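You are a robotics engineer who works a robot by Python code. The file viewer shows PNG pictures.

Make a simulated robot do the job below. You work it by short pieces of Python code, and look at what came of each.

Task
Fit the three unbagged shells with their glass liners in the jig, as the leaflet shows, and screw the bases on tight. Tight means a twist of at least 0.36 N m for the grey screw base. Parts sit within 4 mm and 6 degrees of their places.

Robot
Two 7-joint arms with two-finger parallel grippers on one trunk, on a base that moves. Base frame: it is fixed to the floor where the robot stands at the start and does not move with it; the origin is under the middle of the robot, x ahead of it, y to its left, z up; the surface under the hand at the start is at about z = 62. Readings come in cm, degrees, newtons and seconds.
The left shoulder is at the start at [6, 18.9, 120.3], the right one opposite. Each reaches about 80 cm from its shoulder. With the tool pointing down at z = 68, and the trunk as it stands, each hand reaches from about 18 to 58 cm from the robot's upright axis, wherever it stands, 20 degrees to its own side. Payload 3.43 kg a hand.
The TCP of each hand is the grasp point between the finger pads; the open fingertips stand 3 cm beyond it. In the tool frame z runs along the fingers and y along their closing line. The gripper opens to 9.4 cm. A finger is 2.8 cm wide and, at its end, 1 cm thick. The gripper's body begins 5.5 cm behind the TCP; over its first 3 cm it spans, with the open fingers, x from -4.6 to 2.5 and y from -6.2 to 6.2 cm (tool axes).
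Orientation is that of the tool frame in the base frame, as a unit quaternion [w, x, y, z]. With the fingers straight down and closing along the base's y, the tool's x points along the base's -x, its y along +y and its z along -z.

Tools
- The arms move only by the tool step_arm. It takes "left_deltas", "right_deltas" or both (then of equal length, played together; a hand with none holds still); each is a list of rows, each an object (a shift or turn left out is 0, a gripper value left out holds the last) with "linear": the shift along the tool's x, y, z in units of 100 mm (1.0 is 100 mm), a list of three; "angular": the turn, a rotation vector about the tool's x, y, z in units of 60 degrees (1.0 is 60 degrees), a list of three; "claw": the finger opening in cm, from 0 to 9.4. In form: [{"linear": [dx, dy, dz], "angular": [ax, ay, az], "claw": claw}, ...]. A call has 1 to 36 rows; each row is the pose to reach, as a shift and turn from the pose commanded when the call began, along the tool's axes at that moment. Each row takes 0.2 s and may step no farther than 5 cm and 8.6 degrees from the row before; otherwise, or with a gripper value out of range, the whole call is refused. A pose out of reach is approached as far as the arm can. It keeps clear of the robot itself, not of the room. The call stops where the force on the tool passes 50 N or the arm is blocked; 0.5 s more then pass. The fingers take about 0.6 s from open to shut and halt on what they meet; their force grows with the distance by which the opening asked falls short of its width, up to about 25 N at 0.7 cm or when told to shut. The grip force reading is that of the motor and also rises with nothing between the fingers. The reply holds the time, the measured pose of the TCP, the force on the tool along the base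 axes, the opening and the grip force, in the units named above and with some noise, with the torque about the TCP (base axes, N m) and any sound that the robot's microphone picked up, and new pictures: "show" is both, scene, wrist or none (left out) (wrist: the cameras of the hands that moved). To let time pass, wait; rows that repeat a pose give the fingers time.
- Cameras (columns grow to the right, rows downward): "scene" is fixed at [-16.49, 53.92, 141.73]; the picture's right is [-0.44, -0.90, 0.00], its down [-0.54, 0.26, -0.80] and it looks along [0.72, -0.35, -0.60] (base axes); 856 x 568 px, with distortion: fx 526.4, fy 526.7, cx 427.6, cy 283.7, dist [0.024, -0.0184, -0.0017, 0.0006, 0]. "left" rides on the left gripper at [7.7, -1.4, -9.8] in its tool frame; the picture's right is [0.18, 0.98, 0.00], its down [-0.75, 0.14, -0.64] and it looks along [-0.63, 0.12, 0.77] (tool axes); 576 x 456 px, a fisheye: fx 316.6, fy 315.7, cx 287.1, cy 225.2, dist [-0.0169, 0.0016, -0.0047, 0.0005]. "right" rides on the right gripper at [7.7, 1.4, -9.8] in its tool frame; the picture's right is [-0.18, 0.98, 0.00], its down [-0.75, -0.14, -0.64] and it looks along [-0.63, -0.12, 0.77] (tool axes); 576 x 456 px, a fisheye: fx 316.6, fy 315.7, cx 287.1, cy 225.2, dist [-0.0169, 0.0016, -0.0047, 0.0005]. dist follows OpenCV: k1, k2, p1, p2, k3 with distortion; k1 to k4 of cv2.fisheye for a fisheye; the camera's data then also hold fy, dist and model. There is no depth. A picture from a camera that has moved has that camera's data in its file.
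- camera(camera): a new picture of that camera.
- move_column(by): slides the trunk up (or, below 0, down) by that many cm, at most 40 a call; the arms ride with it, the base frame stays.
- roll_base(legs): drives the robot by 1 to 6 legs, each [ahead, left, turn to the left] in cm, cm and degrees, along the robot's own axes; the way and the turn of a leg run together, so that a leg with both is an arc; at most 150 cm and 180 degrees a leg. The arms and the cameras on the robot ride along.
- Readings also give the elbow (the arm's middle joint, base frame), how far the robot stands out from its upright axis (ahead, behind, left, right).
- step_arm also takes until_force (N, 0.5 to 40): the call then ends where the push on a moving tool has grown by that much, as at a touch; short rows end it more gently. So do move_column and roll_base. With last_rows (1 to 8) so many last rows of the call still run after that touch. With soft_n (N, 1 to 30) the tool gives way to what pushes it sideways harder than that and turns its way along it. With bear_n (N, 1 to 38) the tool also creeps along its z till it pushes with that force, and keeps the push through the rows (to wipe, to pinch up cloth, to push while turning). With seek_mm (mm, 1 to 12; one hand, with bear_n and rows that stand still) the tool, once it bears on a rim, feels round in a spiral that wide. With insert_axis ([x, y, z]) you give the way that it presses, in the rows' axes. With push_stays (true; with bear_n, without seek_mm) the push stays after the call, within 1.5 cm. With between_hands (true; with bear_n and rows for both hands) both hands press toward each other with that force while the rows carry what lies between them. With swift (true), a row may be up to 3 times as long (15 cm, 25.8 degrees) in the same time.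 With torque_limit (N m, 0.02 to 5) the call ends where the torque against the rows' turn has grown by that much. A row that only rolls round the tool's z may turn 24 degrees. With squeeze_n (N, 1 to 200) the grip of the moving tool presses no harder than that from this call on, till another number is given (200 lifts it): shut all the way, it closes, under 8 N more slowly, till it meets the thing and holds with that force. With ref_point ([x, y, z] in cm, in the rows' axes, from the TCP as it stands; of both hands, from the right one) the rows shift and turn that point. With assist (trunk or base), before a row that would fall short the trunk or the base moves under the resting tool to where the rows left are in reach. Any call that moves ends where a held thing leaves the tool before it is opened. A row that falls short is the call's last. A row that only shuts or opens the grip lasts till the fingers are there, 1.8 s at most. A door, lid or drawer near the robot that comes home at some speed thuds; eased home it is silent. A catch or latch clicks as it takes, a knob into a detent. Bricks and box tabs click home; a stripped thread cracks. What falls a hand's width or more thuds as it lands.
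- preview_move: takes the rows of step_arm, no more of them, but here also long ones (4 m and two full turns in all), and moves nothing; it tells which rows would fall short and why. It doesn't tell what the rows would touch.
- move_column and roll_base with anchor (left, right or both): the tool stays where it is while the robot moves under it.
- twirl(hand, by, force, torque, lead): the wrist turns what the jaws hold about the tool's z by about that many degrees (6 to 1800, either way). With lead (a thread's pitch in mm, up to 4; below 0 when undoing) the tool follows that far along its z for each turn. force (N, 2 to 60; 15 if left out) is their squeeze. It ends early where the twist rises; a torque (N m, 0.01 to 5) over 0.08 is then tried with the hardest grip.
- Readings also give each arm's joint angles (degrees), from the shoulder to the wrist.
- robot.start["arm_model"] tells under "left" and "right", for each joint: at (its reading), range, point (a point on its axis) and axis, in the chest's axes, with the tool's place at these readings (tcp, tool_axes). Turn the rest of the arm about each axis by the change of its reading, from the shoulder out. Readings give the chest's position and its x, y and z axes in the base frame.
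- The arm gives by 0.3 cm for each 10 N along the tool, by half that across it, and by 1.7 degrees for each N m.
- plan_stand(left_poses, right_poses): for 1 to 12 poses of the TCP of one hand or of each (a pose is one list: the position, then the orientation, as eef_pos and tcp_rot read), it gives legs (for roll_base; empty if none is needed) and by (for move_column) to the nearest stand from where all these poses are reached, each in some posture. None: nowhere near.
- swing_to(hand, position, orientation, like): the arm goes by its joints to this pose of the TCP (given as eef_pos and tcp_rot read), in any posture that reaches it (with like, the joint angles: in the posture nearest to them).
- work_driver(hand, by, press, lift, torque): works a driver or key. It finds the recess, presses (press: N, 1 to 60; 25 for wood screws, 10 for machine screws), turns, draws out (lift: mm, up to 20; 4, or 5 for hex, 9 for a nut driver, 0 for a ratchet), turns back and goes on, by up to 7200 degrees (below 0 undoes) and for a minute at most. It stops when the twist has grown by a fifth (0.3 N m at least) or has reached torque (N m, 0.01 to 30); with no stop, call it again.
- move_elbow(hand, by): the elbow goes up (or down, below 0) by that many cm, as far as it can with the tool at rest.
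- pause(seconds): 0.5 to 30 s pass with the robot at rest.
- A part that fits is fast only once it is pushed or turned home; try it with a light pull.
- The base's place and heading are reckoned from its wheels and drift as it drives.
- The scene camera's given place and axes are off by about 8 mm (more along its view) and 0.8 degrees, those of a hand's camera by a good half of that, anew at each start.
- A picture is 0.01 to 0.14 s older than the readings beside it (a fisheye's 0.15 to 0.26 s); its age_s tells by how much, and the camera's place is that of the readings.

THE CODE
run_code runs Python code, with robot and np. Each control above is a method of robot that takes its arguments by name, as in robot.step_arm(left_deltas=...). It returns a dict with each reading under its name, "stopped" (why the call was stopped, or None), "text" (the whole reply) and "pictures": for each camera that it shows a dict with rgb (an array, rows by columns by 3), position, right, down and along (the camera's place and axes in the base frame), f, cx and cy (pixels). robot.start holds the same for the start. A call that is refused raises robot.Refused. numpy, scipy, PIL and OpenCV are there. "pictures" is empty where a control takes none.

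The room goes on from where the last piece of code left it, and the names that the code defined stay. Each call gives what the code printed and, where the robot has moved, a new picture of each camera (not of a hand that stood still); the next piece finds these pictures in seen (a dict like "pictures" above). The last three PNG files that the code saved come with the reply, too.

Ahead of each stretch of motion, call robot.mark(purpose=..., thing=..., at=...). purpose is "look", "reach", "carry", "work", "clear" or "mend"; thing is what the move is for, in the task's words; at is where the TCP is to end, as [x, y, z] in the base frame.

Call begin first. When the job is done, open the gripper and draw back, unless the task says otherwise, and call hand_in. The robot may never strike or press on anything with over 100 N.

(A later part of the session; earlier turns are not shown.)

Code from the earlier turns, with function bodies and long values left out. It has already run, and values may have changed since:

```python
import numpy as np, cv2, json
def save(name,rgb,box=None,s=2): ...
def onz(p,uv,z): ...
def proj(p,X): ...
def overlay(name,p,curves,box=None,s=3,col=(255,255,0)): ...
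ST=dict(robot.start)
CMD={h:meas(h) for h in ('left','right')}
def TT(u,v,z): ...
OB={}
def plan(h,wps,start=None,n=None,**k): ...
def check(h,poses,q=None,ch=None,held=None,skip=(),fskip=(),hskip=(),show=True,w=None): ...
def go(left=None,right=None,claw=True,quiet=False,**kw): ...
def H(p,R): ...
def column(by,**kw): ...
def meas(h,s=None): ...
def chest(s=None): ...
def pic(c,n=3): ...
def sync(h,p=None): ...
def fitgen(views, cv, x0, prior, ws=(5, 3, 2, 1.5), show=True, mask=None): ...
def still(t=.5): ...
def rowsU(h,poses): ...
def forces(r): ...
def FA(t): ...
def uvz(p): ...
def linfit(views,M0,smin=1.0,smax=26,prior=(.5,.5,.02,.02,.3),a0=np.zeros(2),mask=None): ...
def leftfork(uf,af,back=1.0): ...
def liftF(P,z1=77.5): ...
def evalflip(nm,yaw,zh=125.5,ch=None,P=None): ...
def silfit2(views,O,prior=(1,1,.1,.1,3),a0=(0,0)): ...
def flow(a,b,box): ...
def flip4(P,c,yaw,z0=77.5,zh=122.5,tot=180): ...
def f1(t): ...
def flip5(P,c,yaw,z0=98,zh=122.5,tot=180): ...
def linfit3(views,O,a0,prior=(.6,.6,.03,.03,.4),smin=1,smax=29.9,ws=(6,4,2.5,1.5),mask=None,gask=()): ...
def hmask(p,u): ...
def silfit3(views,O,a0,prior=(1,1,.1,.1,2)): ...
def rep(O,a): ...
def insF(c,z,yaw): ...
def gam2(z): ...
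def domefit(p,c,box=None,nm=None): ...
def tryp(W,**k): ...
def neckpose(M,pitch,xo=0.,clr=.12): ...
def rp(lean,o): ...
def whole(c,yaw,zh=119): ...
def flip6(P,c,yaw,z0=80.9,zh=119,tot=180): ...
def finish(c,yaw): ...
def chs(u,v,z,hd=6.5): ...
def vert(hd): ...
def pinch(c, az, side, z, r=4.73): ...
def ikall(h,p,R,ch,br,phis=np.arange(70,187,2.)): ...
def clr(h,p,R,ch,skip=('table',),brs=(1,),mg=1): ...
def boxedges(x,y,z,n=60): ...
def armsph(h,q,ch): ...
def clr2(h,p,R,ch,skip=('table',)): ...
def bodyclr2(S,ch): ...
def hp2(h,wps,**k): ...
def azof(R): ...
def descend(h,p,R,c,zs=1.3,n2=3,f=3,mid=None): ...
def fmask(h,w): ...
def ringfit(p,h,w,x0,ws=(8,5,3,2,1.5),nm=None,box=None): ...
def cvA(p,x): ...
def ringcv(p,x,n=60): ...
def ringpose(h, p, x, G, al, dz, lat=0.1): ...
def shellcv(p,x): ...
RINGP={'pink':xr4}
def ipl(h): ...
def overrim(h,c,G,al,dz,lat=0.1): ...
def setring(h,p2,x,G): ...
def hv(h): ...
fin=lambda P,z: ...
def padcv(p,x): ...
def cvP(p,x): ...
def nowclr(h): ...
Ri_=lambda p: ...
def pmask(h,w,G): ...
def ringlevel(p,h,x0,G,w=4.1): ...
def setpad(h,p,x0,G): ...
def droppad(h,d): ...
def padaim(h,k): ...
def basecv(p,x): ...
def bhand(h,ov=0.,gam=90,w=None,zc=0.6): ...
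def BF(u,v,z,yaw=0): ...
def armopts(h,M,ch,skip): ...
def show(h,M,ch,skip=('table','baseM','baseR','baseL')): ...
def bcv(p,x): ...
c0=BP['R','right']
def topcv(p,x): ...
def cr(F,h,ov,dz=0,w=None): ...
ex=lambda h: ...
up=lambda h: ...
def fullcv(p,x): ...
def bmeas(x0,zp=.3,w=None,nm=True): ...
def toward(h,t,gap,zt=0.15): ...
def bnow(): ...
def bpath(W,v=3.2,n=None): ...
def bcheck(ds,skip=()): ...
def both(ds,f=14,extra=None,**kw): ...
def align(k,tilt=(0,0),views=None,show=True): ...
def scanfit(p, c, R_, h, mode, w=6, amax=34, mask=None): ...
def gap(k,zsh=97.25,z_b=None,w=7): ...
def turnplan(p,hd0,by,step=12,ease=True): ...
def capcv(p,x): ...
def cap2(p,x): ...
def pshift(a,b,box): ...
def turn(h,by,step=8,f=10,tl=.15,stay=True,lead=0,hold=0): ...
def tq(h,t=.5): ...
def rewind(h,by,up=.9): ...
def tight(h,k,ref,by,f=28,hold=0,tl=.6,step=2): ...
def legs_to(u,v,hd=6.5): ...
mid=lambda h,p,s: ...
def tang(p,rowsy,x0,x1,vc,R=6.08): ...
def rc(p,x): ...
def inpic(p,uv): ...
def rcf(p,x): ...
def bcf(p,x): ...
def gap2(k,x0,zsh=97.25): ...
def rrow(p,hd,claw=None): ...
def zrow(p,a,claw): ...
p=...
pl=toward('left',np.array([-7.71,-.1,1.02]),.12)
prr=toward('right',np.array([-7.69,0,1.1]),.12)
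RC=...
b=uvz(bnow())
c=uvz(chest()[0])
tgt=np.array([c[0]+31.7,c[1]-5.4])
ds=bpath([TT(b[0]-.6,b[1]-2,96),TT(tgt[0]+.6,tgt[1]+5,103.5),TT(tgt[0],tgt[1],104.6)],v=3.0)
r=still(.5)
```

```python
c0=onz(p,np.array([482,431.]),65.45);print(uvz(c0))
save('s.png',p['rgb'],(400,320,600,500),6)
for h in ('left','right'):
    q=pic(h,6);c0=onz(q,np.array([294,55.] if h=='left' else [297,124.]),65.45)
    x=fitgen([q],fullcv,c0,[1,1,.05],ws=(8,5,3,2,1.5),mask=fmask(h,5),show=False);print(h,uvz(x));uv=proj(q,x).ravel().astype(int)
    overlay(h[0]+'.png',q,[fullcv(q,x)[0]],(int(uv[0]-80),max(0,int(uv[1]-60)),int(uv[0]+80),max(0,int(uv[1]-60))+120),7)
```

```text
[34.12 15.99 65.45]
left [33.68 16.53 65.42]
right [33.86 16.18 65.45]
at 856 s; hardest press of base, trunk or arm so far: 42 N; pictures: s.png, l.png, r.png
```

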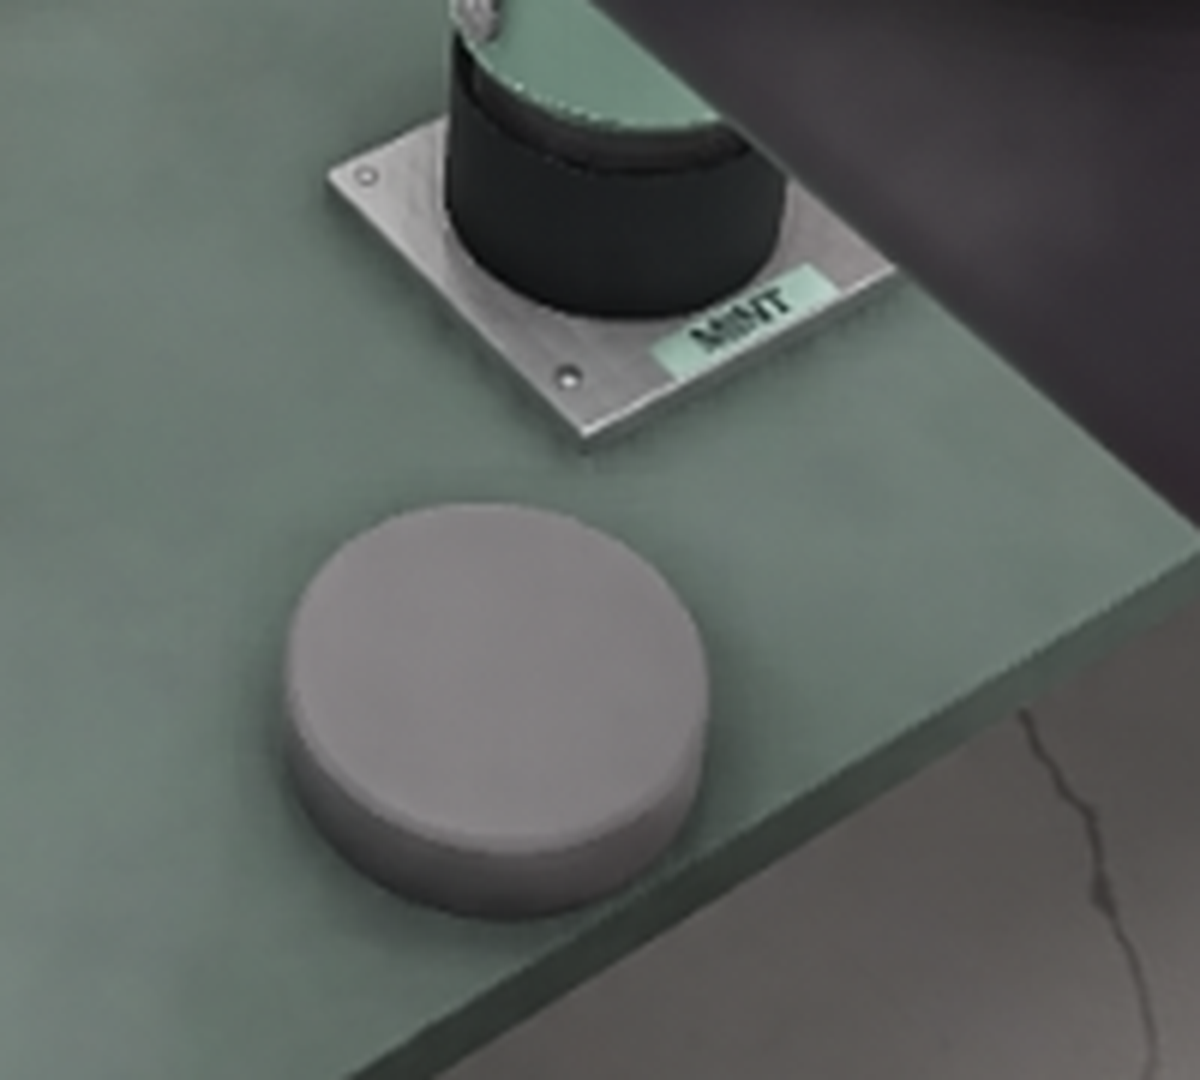

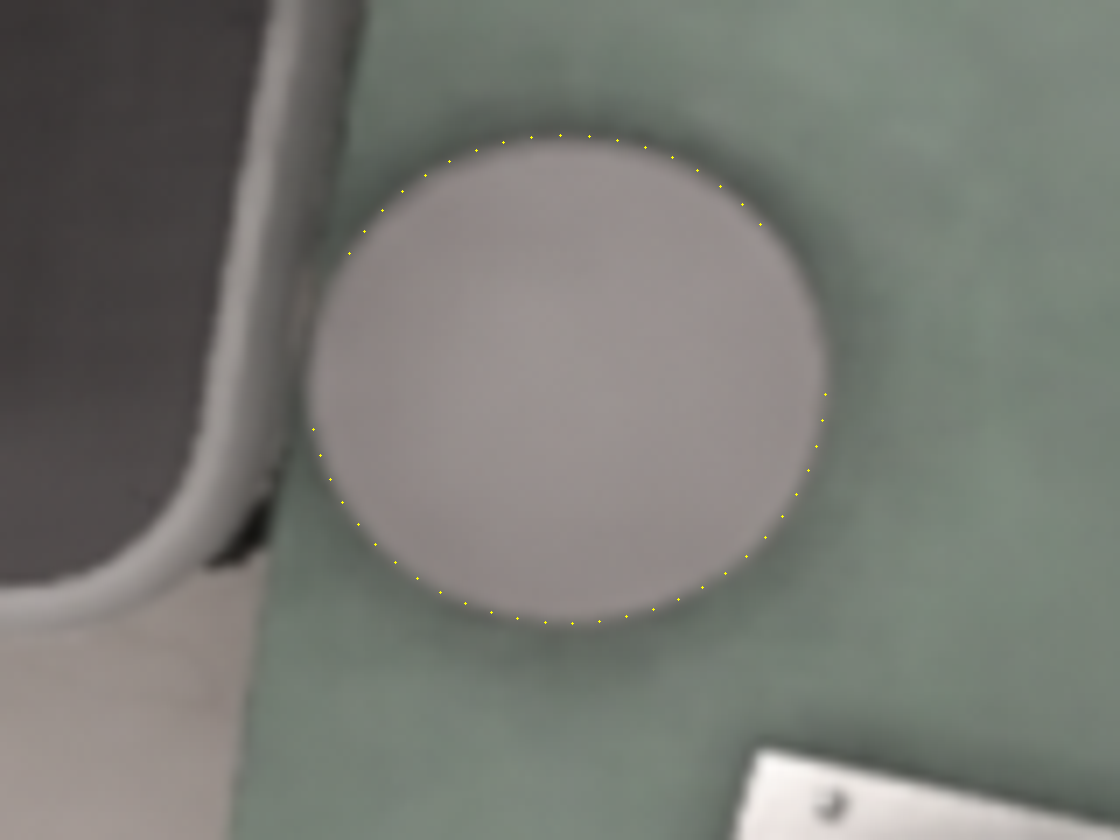

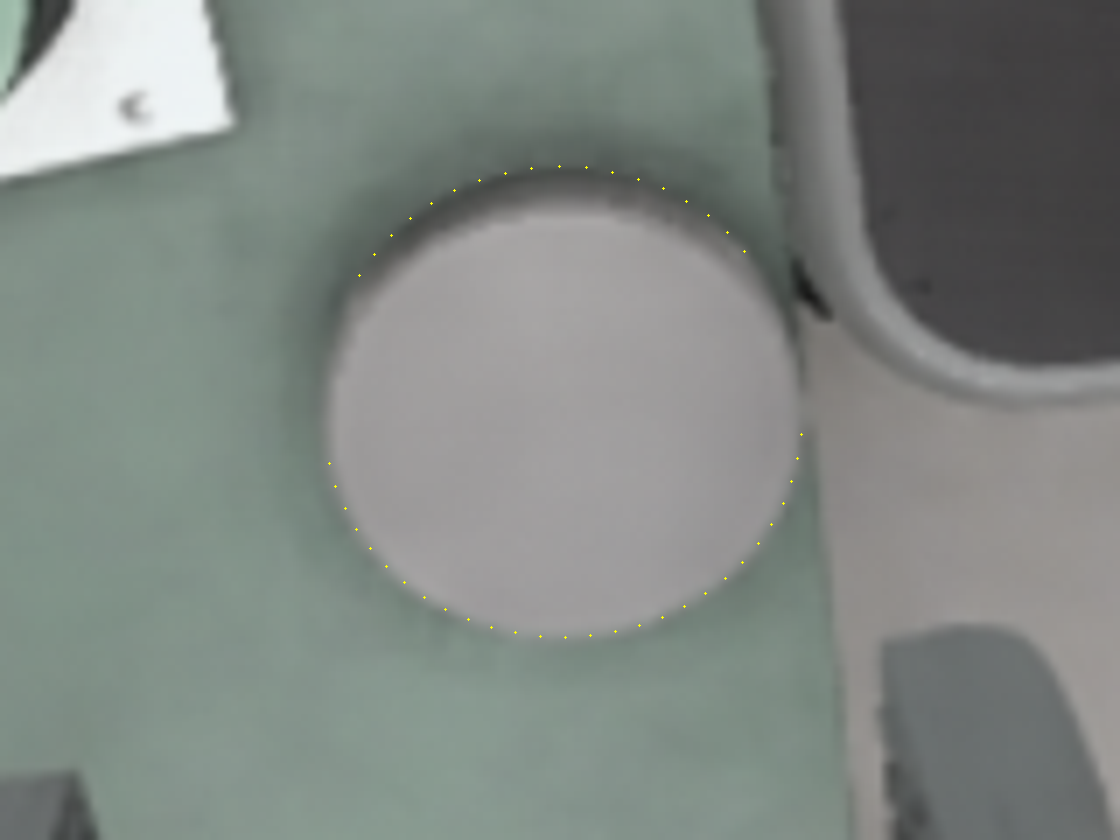

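```python
OB['baseL']=[(*TT(33.8,16.3,0)[:2],6.1,62,65.4)]
c=uvz(chest()[0]);F=BF(33.8,16.3,62)
for z in (108,112,116): print(z,[show(h,H(*cr(F,h,0)[:2]),chs(c[0],c[1],z)) for h in ('left','right')])
for rel_ in ((32.6,.9),(31,.9),(29,.9)):
  for h in ('left','right'):
    o=[]
    for z in (133,136,139,141):
        m,Q,ph=ikall(h,TT(48.7,-.35,104.3),vert(0),chs(48.7-rel_[0],-.35-rel_[1],z),1,np.arange(150,181,1.));ok=m>2
        o.append((z,float(np.abs(Q[ok,5]).min().round(1)) if ok.any() else None,Q[ok][-1,:4].round(0) if ok.any() else None))
    print(rel_,h,o)
```

```text
108 ['l phi 168..180 j2 27..42 clr 16.6..16.6 self 11.6 hand 15.5/19.3', 'r phi 165..180 j2 27..45 clr 6.5..6.5 self 10.6 hand 4.3/19.3']
112 ['l phi 168..180 j2 38..49 clr 16.6..16.6 self 9.0 hand 15.5/22.3', 'r phi 168..180 j2 40..52 clr 6.5..6.5 self 9.2 hand 4.3/22.3']
116 ['l phi 168..180 j2 50..59 clr 16.6..16.6 self 7.0 hand 15.5/25.7', 'r phi 165..180 j2 51..61 clr 6.5..6.5 self 5.9 hand 4.3/25.7']
(32.6, 0.9) left [(133, 6.0, array([-34.,  46.,   5., 123.])), (136, 2.0, array([-34.,  54.,   0., 123.])), (139, 0.0, array([-34.,  55.,  10., 115.])), (141, 0.0, array([-34.,  52.,  21., 106.]))]
(32.6, 0.9) right [(133, 8.0, array([-36.,  46.,   6., 120.])), (136, 4.0, array([-36.,  55.,  -0., 121.])), (139, 1.0, array([-36.,  61.,  -2., 119.])), (141, 0.0, array([-36.,  61.,   6., 113.]))]
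(31, 0.9) left [(133, 3.0, array([-36.,  49.,  -2., 130.])), (136, 0.0, array([-36.,  51.,   7., 123.])), (139, 0.0, array([-36.,  45.,  27., 108.])), (141, 0.0, array([-36.,  45.,  34., 101.]))]
(31, 0.9) right [(133, 5.0, array([-38.,  50.,  -3., 127.])), (136, 2.0, array([-38.,  51.,   6., 121.])), (139, 0.0, array([-38.,  53.,  14., 113.])), (141, 0.0, array([-38.,  51.,  24., 105.]))]
(29, 0.9) left [(133, 0.0, array([-38.,  48.,  -1., 133.])), (136, 0.0, array([-38.,  39.,  26., 114.])), (139, 0.0, array([-38.,  37.,  40., 103.])), (141, 0.0, array([-38.,  38.,  46.,  96.]))]
(29, 0.9) right [(133, 2.0, array([-40.,  50.,  -4., 132.])), (136, 0.0, array([-40.,  46.,  14., 120.])), (139, 0.0, array([-40.,  43.,  31., 106.])), (141, 0.0, array([-40.,  43.,  38.,  99.]))]
at 856 s; hardest press of base, trunk or arm so far: 42 N; pictures: none, as the robot has not moved
```

```python
robot.mark(purpose='mend',thing='pick up the fallen grey screw base',at=[float(x) for x in TT(33.8,9.4,65.6)])
sync('left');sync('right')
PL=plan('left',[cr(F,'left',-.9,43.4)],n=4);PR=plan('right',[cr(F,'right',-.9,43.4)],n=4)
t=robot.preview_move(left_deltas=rowsU('left',PL),right_deltas=rowsU('right',PR))['text'];print(t)
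if 'every row' in t:
    r=go(left=PL,right=PR);c=uvz(chest()[0]);print(c)
    ok=True
    for h in ('left','right'):
        p,R=meas(h)
        for dz in (-10,-20,-35):
            check(h,[(p+[0,0,dz],R,5)],ch=chs(c[0],c[1],c[2]+dz),skip=('table',))
```

```text
every row is in reach
t 857.9 stopped: None
  left [31.75, 27.5, 109.04] F [-0.1, 0.9, 0.6] T [0.04, 0.01, -0.02] w 4.97 g 0.0 q [-20.4, 11.3, 50.3, 104.9, 0.1, 13.4, -69.4]
  right [33.19, 11.9, 108.9] F [0.0, 0.1, 0.4] T [0.02, 0.03, 0.0] w 5.02 g 0.1 q [-25.0, 25.2, 29.7, 116.3, -2.5, 8.6, -63.1]
  | left joints allow a turn about the tool's z of: [100.0, -240.0]
  | right joints allow a turn about the tool's z of: [230.0, -110.0]
  | hardest press of base, trunk or arm so far: 42 N
  | stops so far: 2, the hardest at 61 N
[  1.06  15.38 135.04]
left n 1 ikerr 0.00 qend [-20.  12.  50. 104.   1.  14. -70.] qmin [-20.  12.  50. 104.   1.  14. -70.] qmax [-20.  12.  50. 104.   1.  14. -70.] 
    [(('body', 'mintD'), (18.1, 0)), (('body', 'mintJ'), (18.2, 0)), (('fing', 'mintJ'), (19.3, 0)), (('fing', 'mintD'), (19.5, 0)), (('arm', 'mintD'), (22.1, 0))]
left n 1 ikerr 0.00 qend [-20.  12.  50. 104.   1.  14. -70.] qmin [-20.  12.  50. 104.   1.  14. -70.] qmax [-20.  12.  50. 104.   1.  14. -70.] 
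    [(('body', 'mintJ'), (17.0, 0)), (('body', 'mintD'), (17.2, 0)), (('fing', 'mintJ'), (18.6, 0)), (('arm', 'mintJ'), (18.7, 0)), (('arm', 'mintD'), (18.8, 0))]
left n 1 ikerr 0.00 qend [-20.  12.  50. 104.   1.  14. -70.] qmin [-20.  12.  50. 104.   1.  14. -70.] qmax [-20.  12.  50. 104.   1.  14. -70.] 
    [(('fing', 'baseL'), (5.7, 0)), (('body', 'baseL'), (14.1, 0)), (('body', 'mintJ'), (16.3, 0)), (('arm', 'baseL'), (17.5, 0)), (('arm', 'mintJ'), (17.6, 0))]
right n 1 ikerr 0.00 qend [-24.  26.  30. 116.  -2.   9. -64.] qmin [-24.  26.  30. 116.  -2.   9. -64.] qmax [-24.  26.  30. 116.  -2.   9. -64.] 
    [(('fing', 'mintJ'), (6.8, 0)), (('fing', 'mintD'), (7.0, 0)), (('body', 'mintD'), (7.3, 0)), (('body', 'mintJ'), (7.7, 0)), (('arm', 'mintD'), (13.1, 0))]
right n 1 ikerr 0.00 qend [-24.  26.  30. 116.  -2.   9. -64.] qmin [-24.  26.  30. 116.  -2.   9. -64.] qmax [-24.  26.  30. 116.  -2.   9. -64.] 
    [(('body', 'mintJ'), (4.5, 0)), (('body', 'mintD'), (4.8, 0)), (('fing', 'mintJ'), (6.1, 0)), (('arm', 'mintJ'), (7.6, 0)), (('arm', 'mintD'), (7.7, 0))]
right n 1 ikerr 0.00 qend [-24.  26.  30. 116.  -2.   9. -64.] qmin [-24.  26.  30. 116.  -2.   9. -64.] qmax [-24.  26.  30. 116.  -2.   9. -64.] 
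    [(('body', 'mintJ'), (3.8, 0)), (('fing', 'baseL'), (5.5, 0)), (('fing', 'mintJ'), (6.1, 0)), (('arm', 'mintJ'), (6.3, 0)), (('arm', 'mintD'), (7.7, 0))]
at 858 s; hardest press of base, trunk or arm so far: 42 N; pictures: scene, right, left
```

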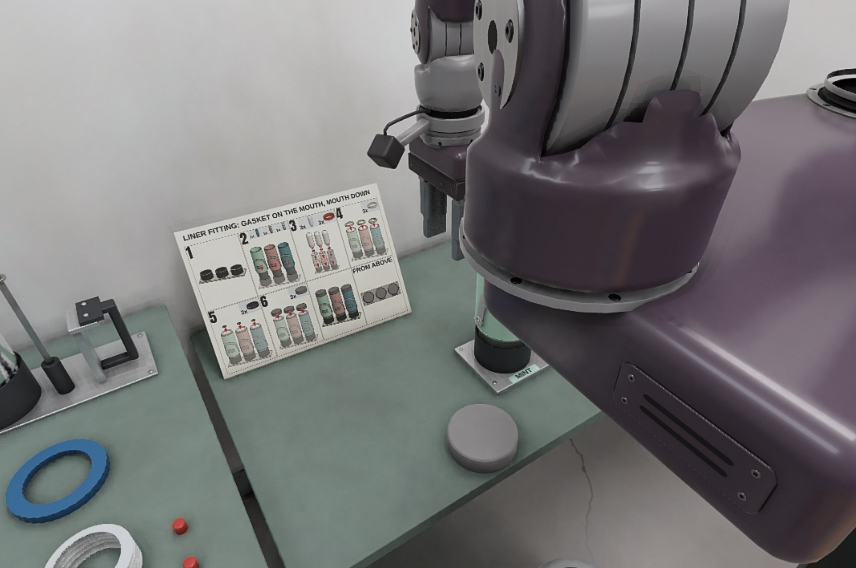

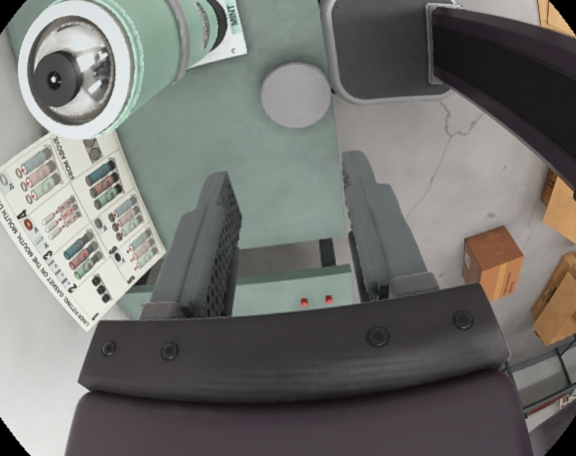

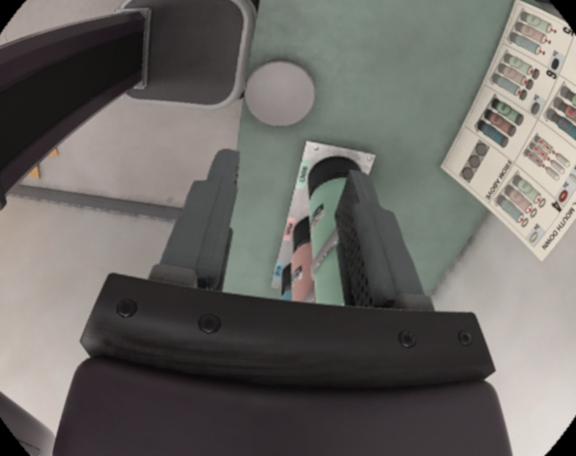

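```python
q=pic('right',6);xm=fitgen([q],rcf,RINGP['mint'][:3],[1,1,.1],ws=(10,8,6,4,3,2,1.5),mask=lambda p,uv:(uv[:,1]>3)&(uv[:,0]>3));print('mint ring',uvz(xm))
if abs(uvz(xm)[0]-48.6)<1.5:
    r=column(-35);r=still(.5)
    o=bmeas(TT(33.8,16.3,65.45),zp=.05);print(uvz(meas('left')[0]),uvz(meas('right')[0]))
```

```text
fit [48.04  5.37 99.11] cost 0.31 114
mint ring [48.34 -0.1  99.11]
t 862.5 stopped: None
  left [31.56, 27.31, 74.14] F [0.0, 0.0, 0.5] T [-0.01, 0.01, 0.01] w 4.97 g 0.0 q [-20.5, 11.1, 51.3, 104.0, 0.1, 13.5, -69.4]
  right [33.11, 11.97, 74.12] F [-0.6, -0.2, -0.1] T [0.0, 0.0, -0.02] w 5.02 g 0.0 q [-25.0, 25.2, 30.3, 115.8, -2.4, 8.6, -63.1]
  | hardest press of base, trunk or arm so far: 42 N
  | stops so far: 2, the hardest at 61 N
[0.1, 15.41, 100.32]
left [33.97 16.91 65.46] in tool [-7.15  0.04  8.54] cmd-meas [-0.28 -0.04] 0.13
right [33.97 16.52 65.46] in tool [-8.09 -0.12  8.72] cmd-meas [-0.1   0.12] -0.11
[33.65 24.01 74.12] [33.71  8.59 74.1 ]
at 863 s; hardest press of base, trunk or arm so far: 42 N; pictures: scene, right, left, l.png, r.png
```

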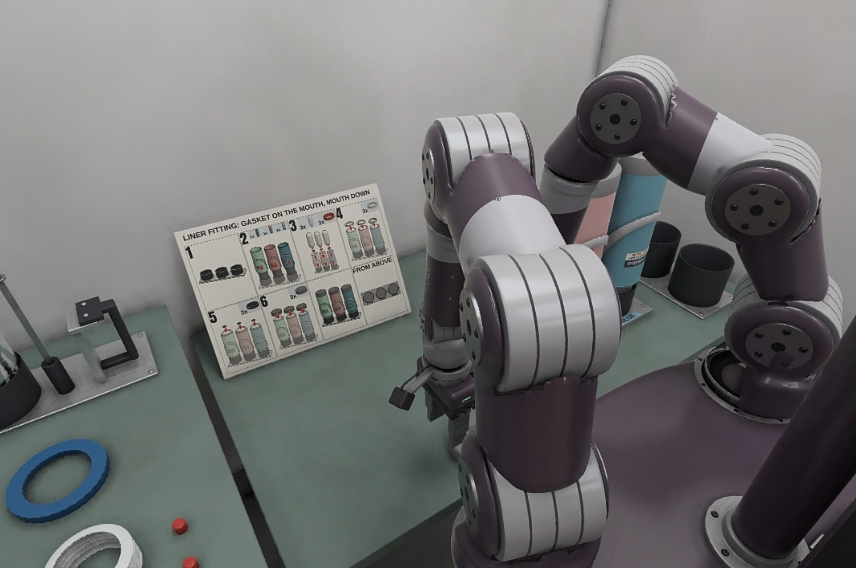

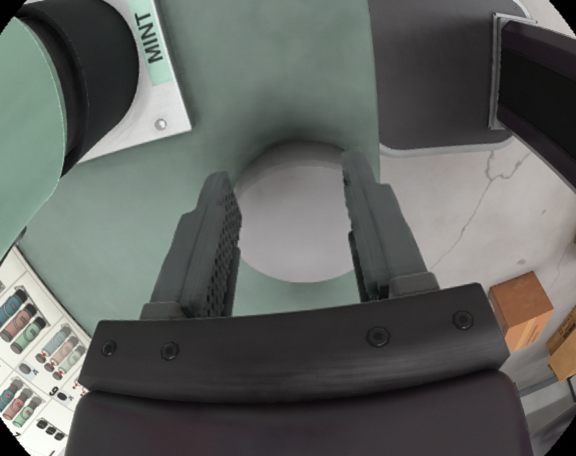

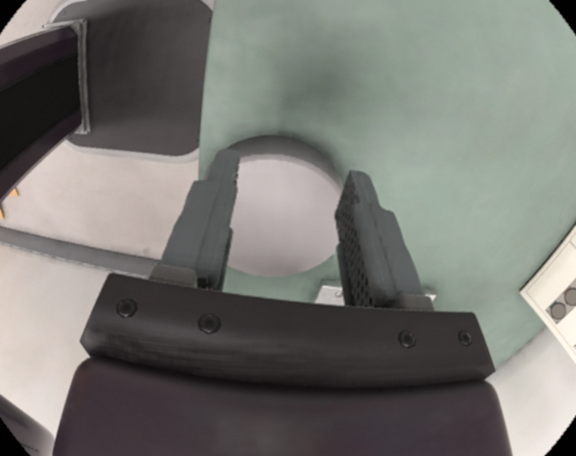

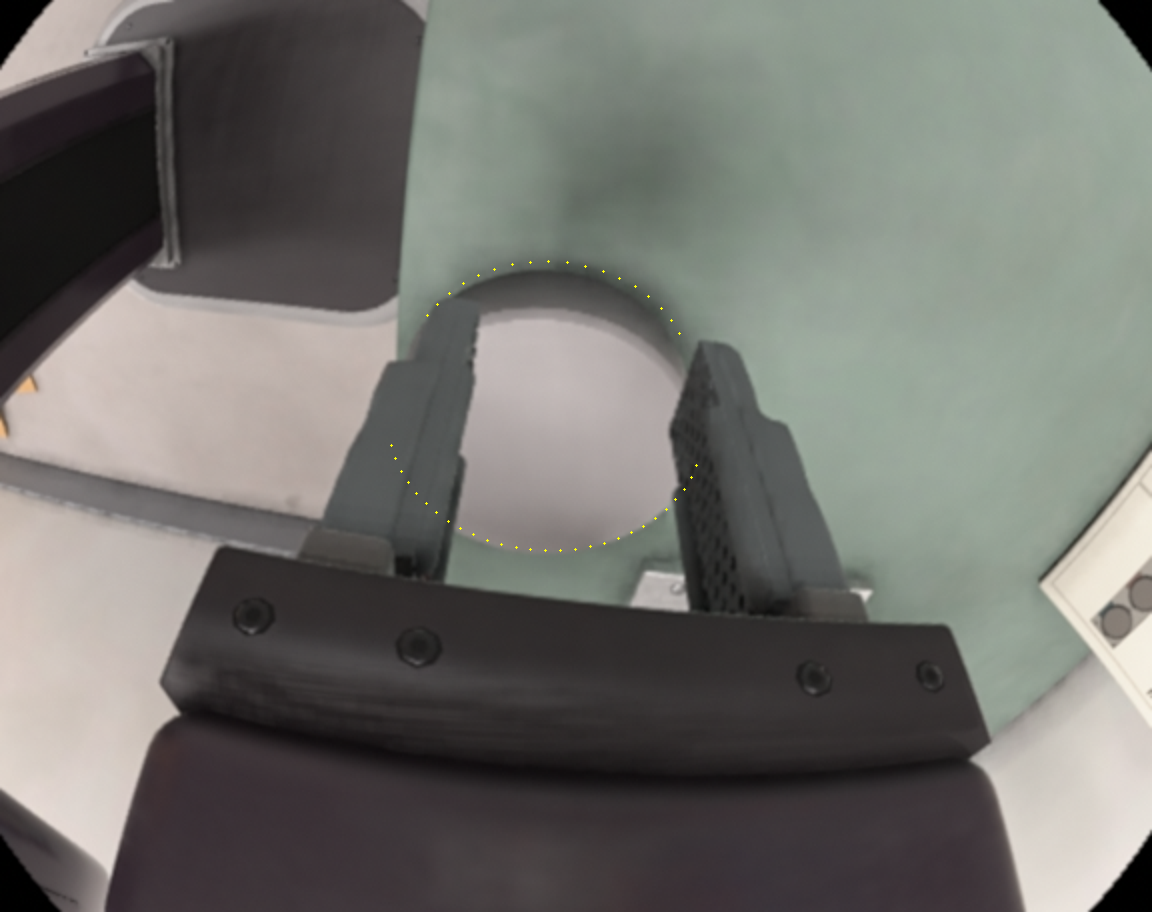

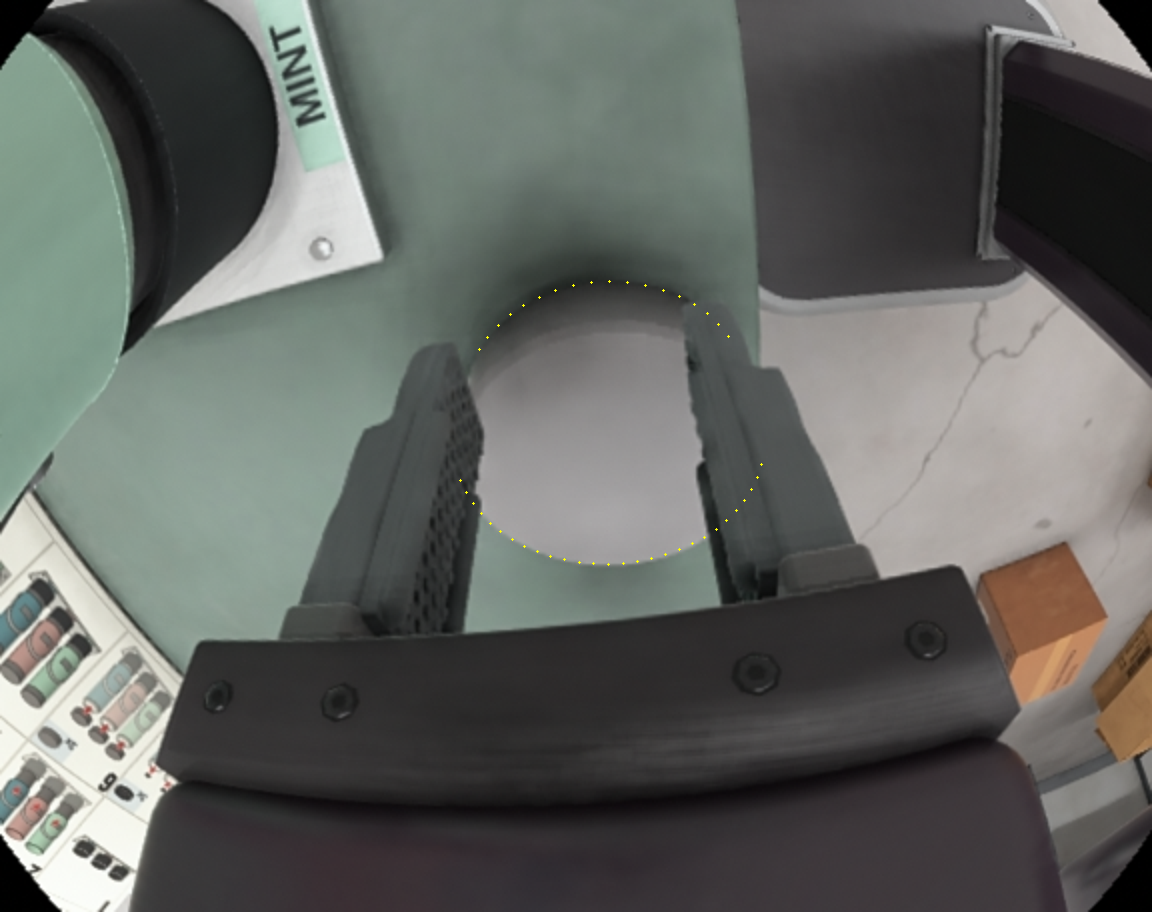

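```python
pl=toward('left',np.array([-7.35,.04,8.54]),.65,zt=1.15);prr=toward('right',np.array([-8.09,-.12,8.68]),.65,zt=1.15);print(uvz(pl),uvz(prr))
PL=plan('left',[(pl+[0,0,4],vert(-83.5),5),(pl,vert(-83.5),5)],v=2.6);PR=plan('right',[(prr+[0,0,4],vert(96.5),5),(prr,vert(96.5),5)],n=len(PL))
t=robot.preview_move(left_deltas=rowsU('left',PL),right_deltas=rowsU('right',PR))['text'];print(t)
if 'every row' in t:
    r=go(left=PL,right=PR);r=still(.5)
    for h in ('left','right'): print(uvz(meas(h)[0]),uvz(CMD[h][0]),azof(meas(h)[1]),ST[h+'_tcp_rot'])
    print(uvz(chest()[0]))
    o=bmeas(TT(33.97,16.6,65.45),zp=.1)
```

```text
[33.71 24.25 66.75] [33.86  9.05 66.59]
every row is in reach
t 864.5 stopped: None
  left [31.62, 27.79, 66.61] F [0.2, 0.0, -0.1] T [-0.02, -0.01, 0.0] w 4.97 g 0.1 q [-19.8, 24.5, 56.3, 94.8, 0.3, 4.4, -70.2]
  right [33.21, 12.42, 66.46] F [1.0, 0.0, -0.3] T [0.0, -0.02, 0.02] w 5.02 g 0.1 q [-25.4, 34.7, 40.9, 102.6, 10.1, 1.8, -75.2]
  | left joints allow a turn about the tool's z of: [260.0, -360.0]
  | right joints allow a turn about the tool's z of: [360.0, -270.0]
  | hardest press of base, trunk or arm so far: 42 N
  | stops so far: 2, the hardest at 61 N
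[33.77 24.48 66.62] [33.71 24.25 66.75] -83.53948403484956 [0.001, 0.672, 0.74, -0.001]
[33.87  9.03 66.48] [33.86  9.05 66.59] 96.6220068313277 [-0.001, 0.741, -0.671, -0.003]
[  1.21  15.2  100.32]
left [33.91 16.59 65.45] in tool [-7.91 -0.02  1.07] cmd-meas [-0.22 -0.25] 0.21
right [33.75 16.59 65.45] in tool [-7.6   0.11  1.22] cmd-meas [-0.    0.07] -0.05
at 865 s; hardest press of base, trunk or arm so far: 42 N; pictures: scene, right, left, l.png, r.png
```

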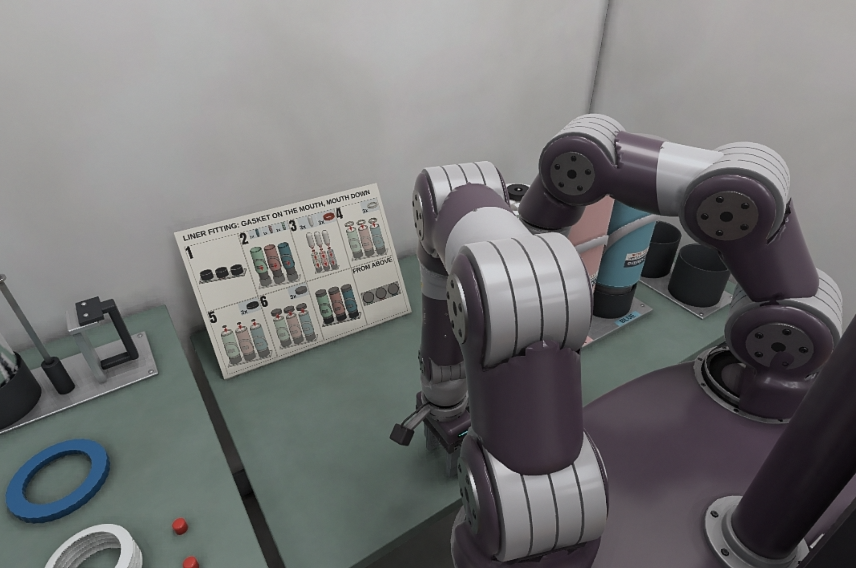

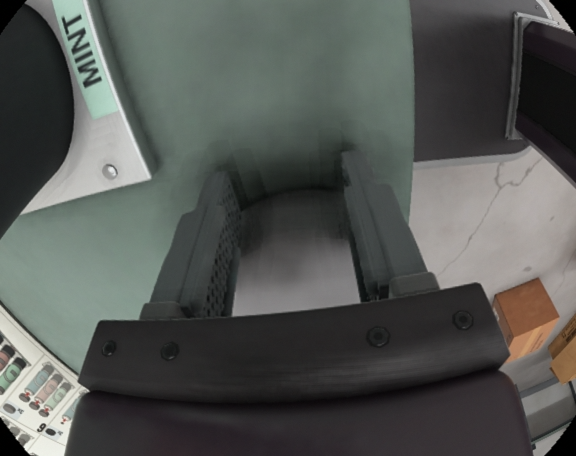

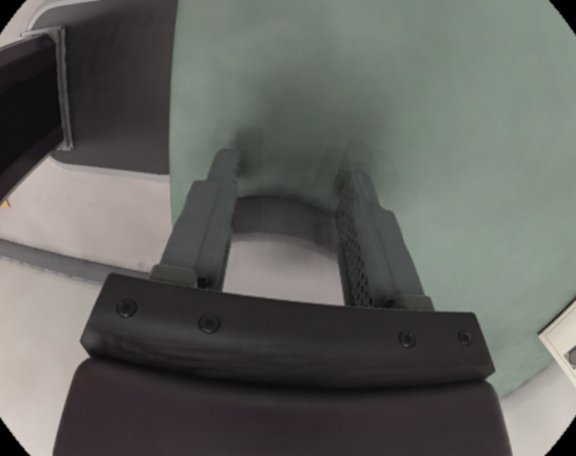

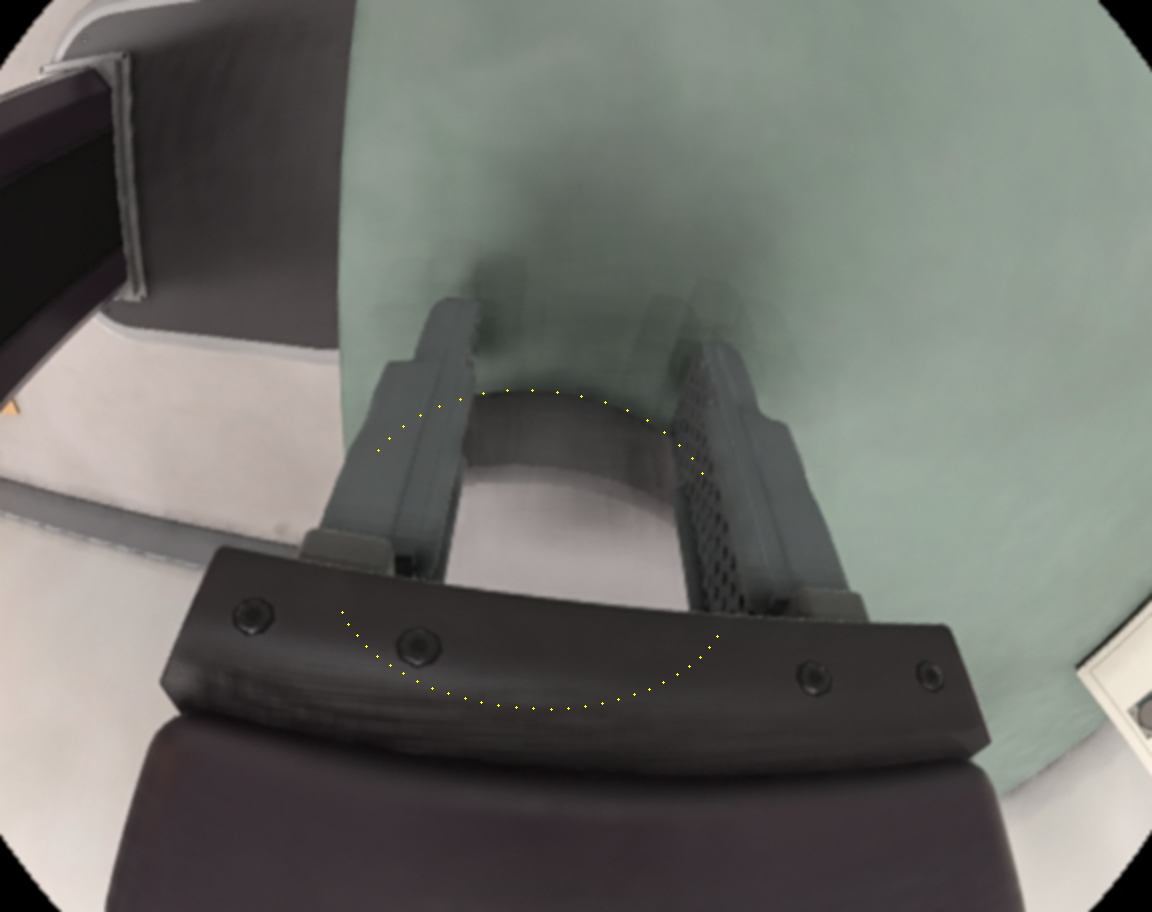

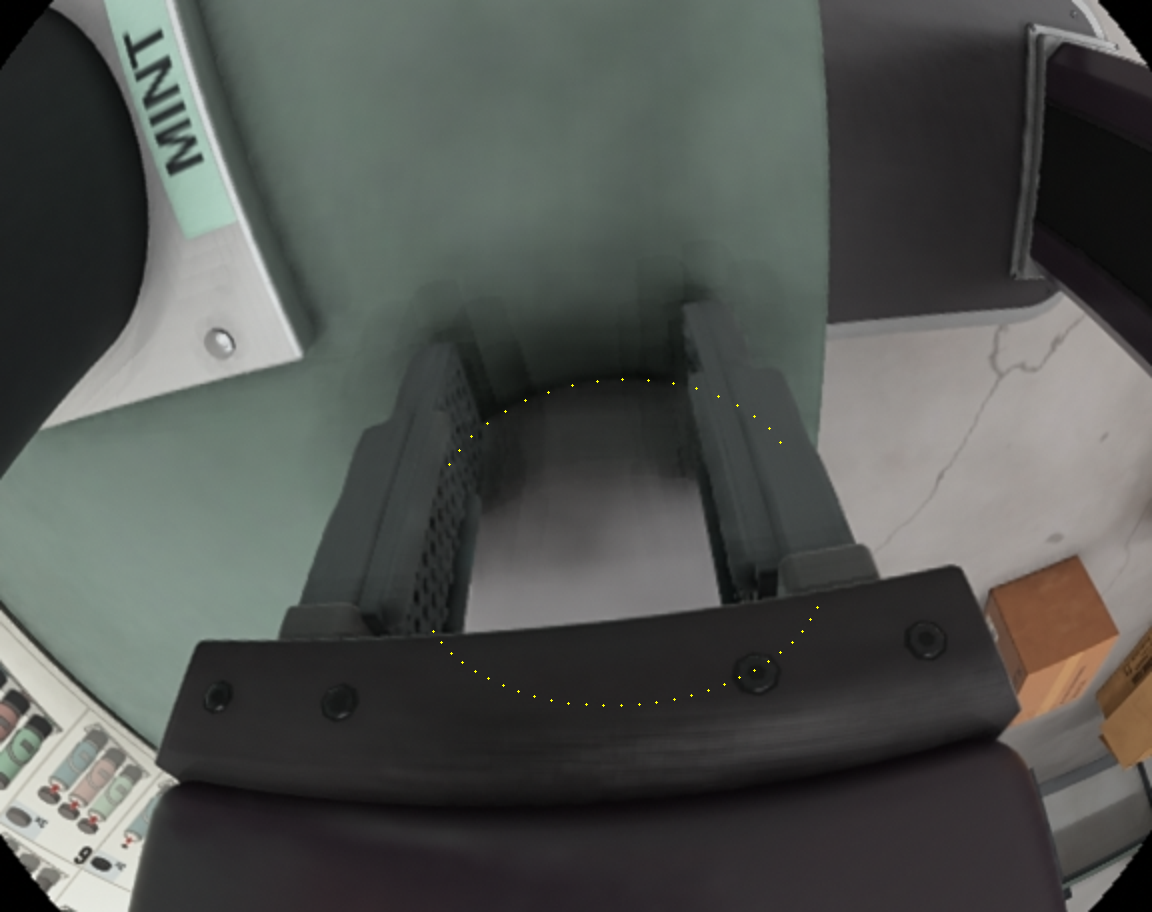

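```python
pl=toward('left',np.array([-7.91,-.02,1.1]),.12);prr=toward('right',np.array([-7.6,.04,1.12]),.12);print(uvz(pl),uvz(prr))
r=go(left=[mid('left',pl,.6),mid('left',pl,1)],right=[mid('right',prr,.6),mid('right',prr,1)],until_force=8)
if not r['stopped']:
    RC={h:CMD[h][1] for h in CMD}
    r=both([np.zeros(3)]*6,f=22);r=still(.5);forces(r)
    print(uvz(meas('left')[0]),uvz(meas('right')[0]),uvz(bnow()))
```

```text
[33.69 23.4  65.8 ] [33.82  9.59 65.62]
t 865.9 stopped: None
  left [31.8, 26.79, 65.68] F [0.5, 0.8, 0.3] T [-0.03, 0.0, 0.0] w 4.97 g 0.1 q [-21.5, 26.6, 56.3, 93.0, 0.0, 4.0, -68.2]
  right [33.21, 12.88, 65.47] F [0.5, 0.1, 0.9] T [-0.01, 0.04, -0.01] w 5.02 g 0.1 q [-26.2, 35.9, 42.5, 99.8, 11.2, 1.8, -75.5]
  | left joints allow a turn about the tool's z of: [260.0, -360.0]
  | right joints allow a turn about the tool's z of: [360.0, -270.0]
  | hardest press of base, trunk or arm so far: 42 N
  | stops so far: 2, the hardest at 61 N
t 867.3 stopped: None
  left [31.63, 26.8, 65.76] F [-2.0, 20.7, 1.2] T [0.18, -0.05, -0.07] w 4.98 g 0.6 q [-22.0, 26.7, 56.2, 93.1, -2.1, 4.4, -65.7]
  right [32.92, 13.02, 65.48] F [1.8, -20.2, 1.5] T [-0.09, 0.05, 0.14] w 5.03 g 0.1 q [-26.6, 36.9, 41.0, 100.9, 10.3, 1.5, -74.4]
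  | left joints allow a turn about the tool's z of: [260.0, -360.0]
  | right joints allow a turn about the tool's z of: [360.0, -270.0]
  | hardest press of base, trunk or arm so far: 42 N
  | stops so far: 2, the hardest at 61 N
left F uvz [ 0.5 21.1  1.2] T [ 0.14 -0.09 -0.09] w 4.98 g 0.4 dev [0. 0. 0.]
right F uvz [ -0.9 -20.4   2. ] T [-0.11  0.11  0.13] w 5.03 g 0.6 dev [0. 0. 0.]
[33.68 23.5  65.76] [33.63  9.66 65.48] [33.61 16.59 61.96]
at 868 s; hardest press of base, trunk or arm so far: 42 N; pictures: scene, right, left
```

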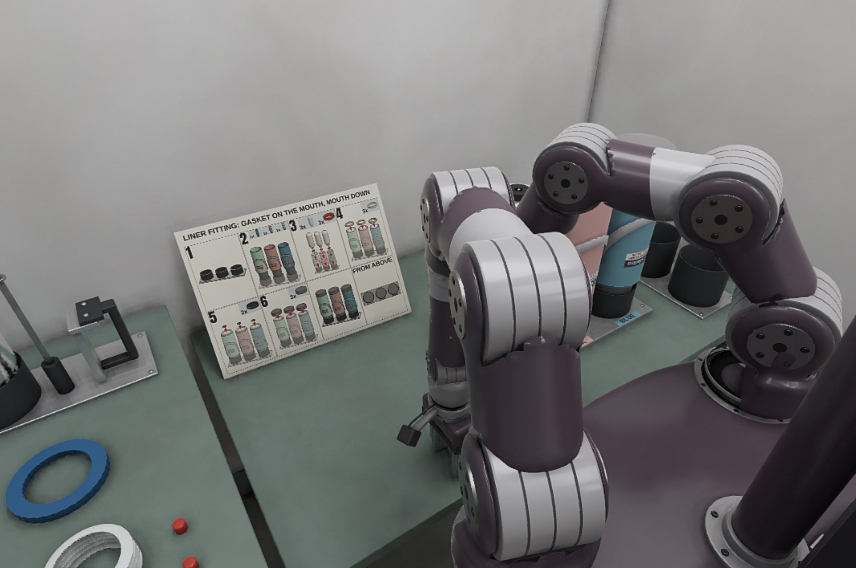

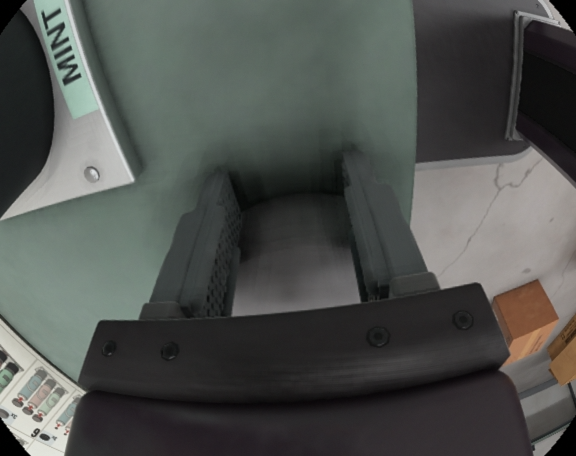

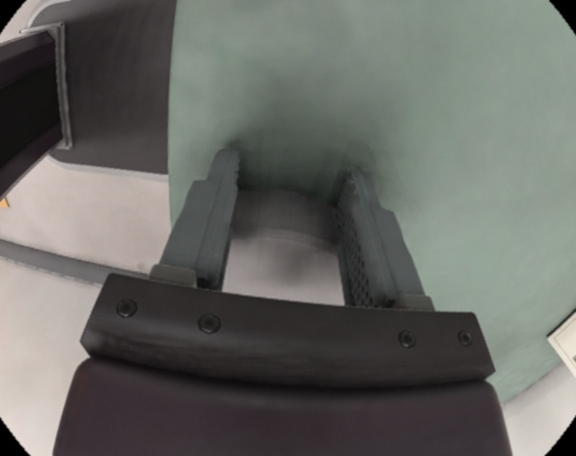

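```python
robot.mark(purpose='carry',thing='grey screw base onto the mint shell',at=[float(x) for x in TT(48.5,-7.1,101.7)])
r=both([np.array([0,0,z]) for z in (.15,.5,1.1,1.8,2.4,2.7)],f=22)
if min(abs(r['left_wrist_force'][1]),abs(r['right_wrist_force'][1]))>16:
    r=column(min(40,140.5-chest()[0][2]))
    for h in CMD: CMD[h]=(meas(h)[0],RC[h])
    r=still(.5);forces(r);print(uvz(bnow()),uvz(chest()[0]))
    q=pic('right',6);xm=fitgen([q],rcf,xm,[1,1,.1],ws=(10,8,6,4,3,2,1.5),mask=lambda p,uv:(uv[:,1]>3)&(uv[:,0]>3));print('mint ring',uvz(xm));overlay('r.png',q,[rcf(q,xm)[0]],s=2)
```

```text
t 869.4 stopped: None
  left [31.62, 26.74, 68.41] F [-2.5, 22.4, -0.6] T [0.13, 0.0, -0.11] w 4.98 g 0.0 q [-22.1, 21.9, 54.9, 96.7, -1.7, 7.0, -66.1]
  right [32.79, 13.0, 68.08] F [1.8, -23.1, -0.2] T [-0.2, -0.04, 0.19] w 5.03 g 0.8 q [-26.6, 34.9, 35.2, 107.5, 4.3, 2.9, -68.3]
  | left joints allow a turn about the tool's z of: [100.0, -360.0]
  | right joints allow a turn about the tool's z of: [360.0, -110.0]
  | hardest press of base, trunk or arm so far: 42 N
  | stops so far: 2, the hardest at 61 N
t 875.0 stopped: None
  left [31.73, 26.6, 108.26] F [-0.7, 20.2, -0.2] T [0.17, 0.04, -0.1] w 5.02 g 1.0 q [-22.1, 21.4, 53.8, 98.0, -1.7, 7.1, -66.1]
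  right [32.96, 13.0, 108.12] F [0.4, -21.2, -0.5] T [-0.09, -0.04, 0.23] w 5.07 g 1.0 q [-26.7, 35.1, 33.0, 109.4, 0.2, 2.8, -64.1]
  | hardest press of base, trunk or arm so far: 42 N
  | stops so far: 2, the hardest at 61 N
[0.07, 15.61, 139.82]
left F uvz [ 1.8 21.9 -0.1] T [ 0.13 -0.   -0.1 ] w 5.02 g 1.2 dev [0.01 0.01 0.01]
right F uvz [ -1.8 -21.6   0.2] T [-0.12 -0.01  0.27] w 5.07 g 0.2 dev [0.01 0.01 0.01]
[ 33.68  16.48 104.53] [  1.2   15.43 139.82]
fit [48.14  5.37 98.97] cost 0.16 110
mint ring [48.44 -0.11 98.97]
at 875 s; hardest press of base, trunk or arm so far: 42 N; pictures: scene, right, left, r.png
```

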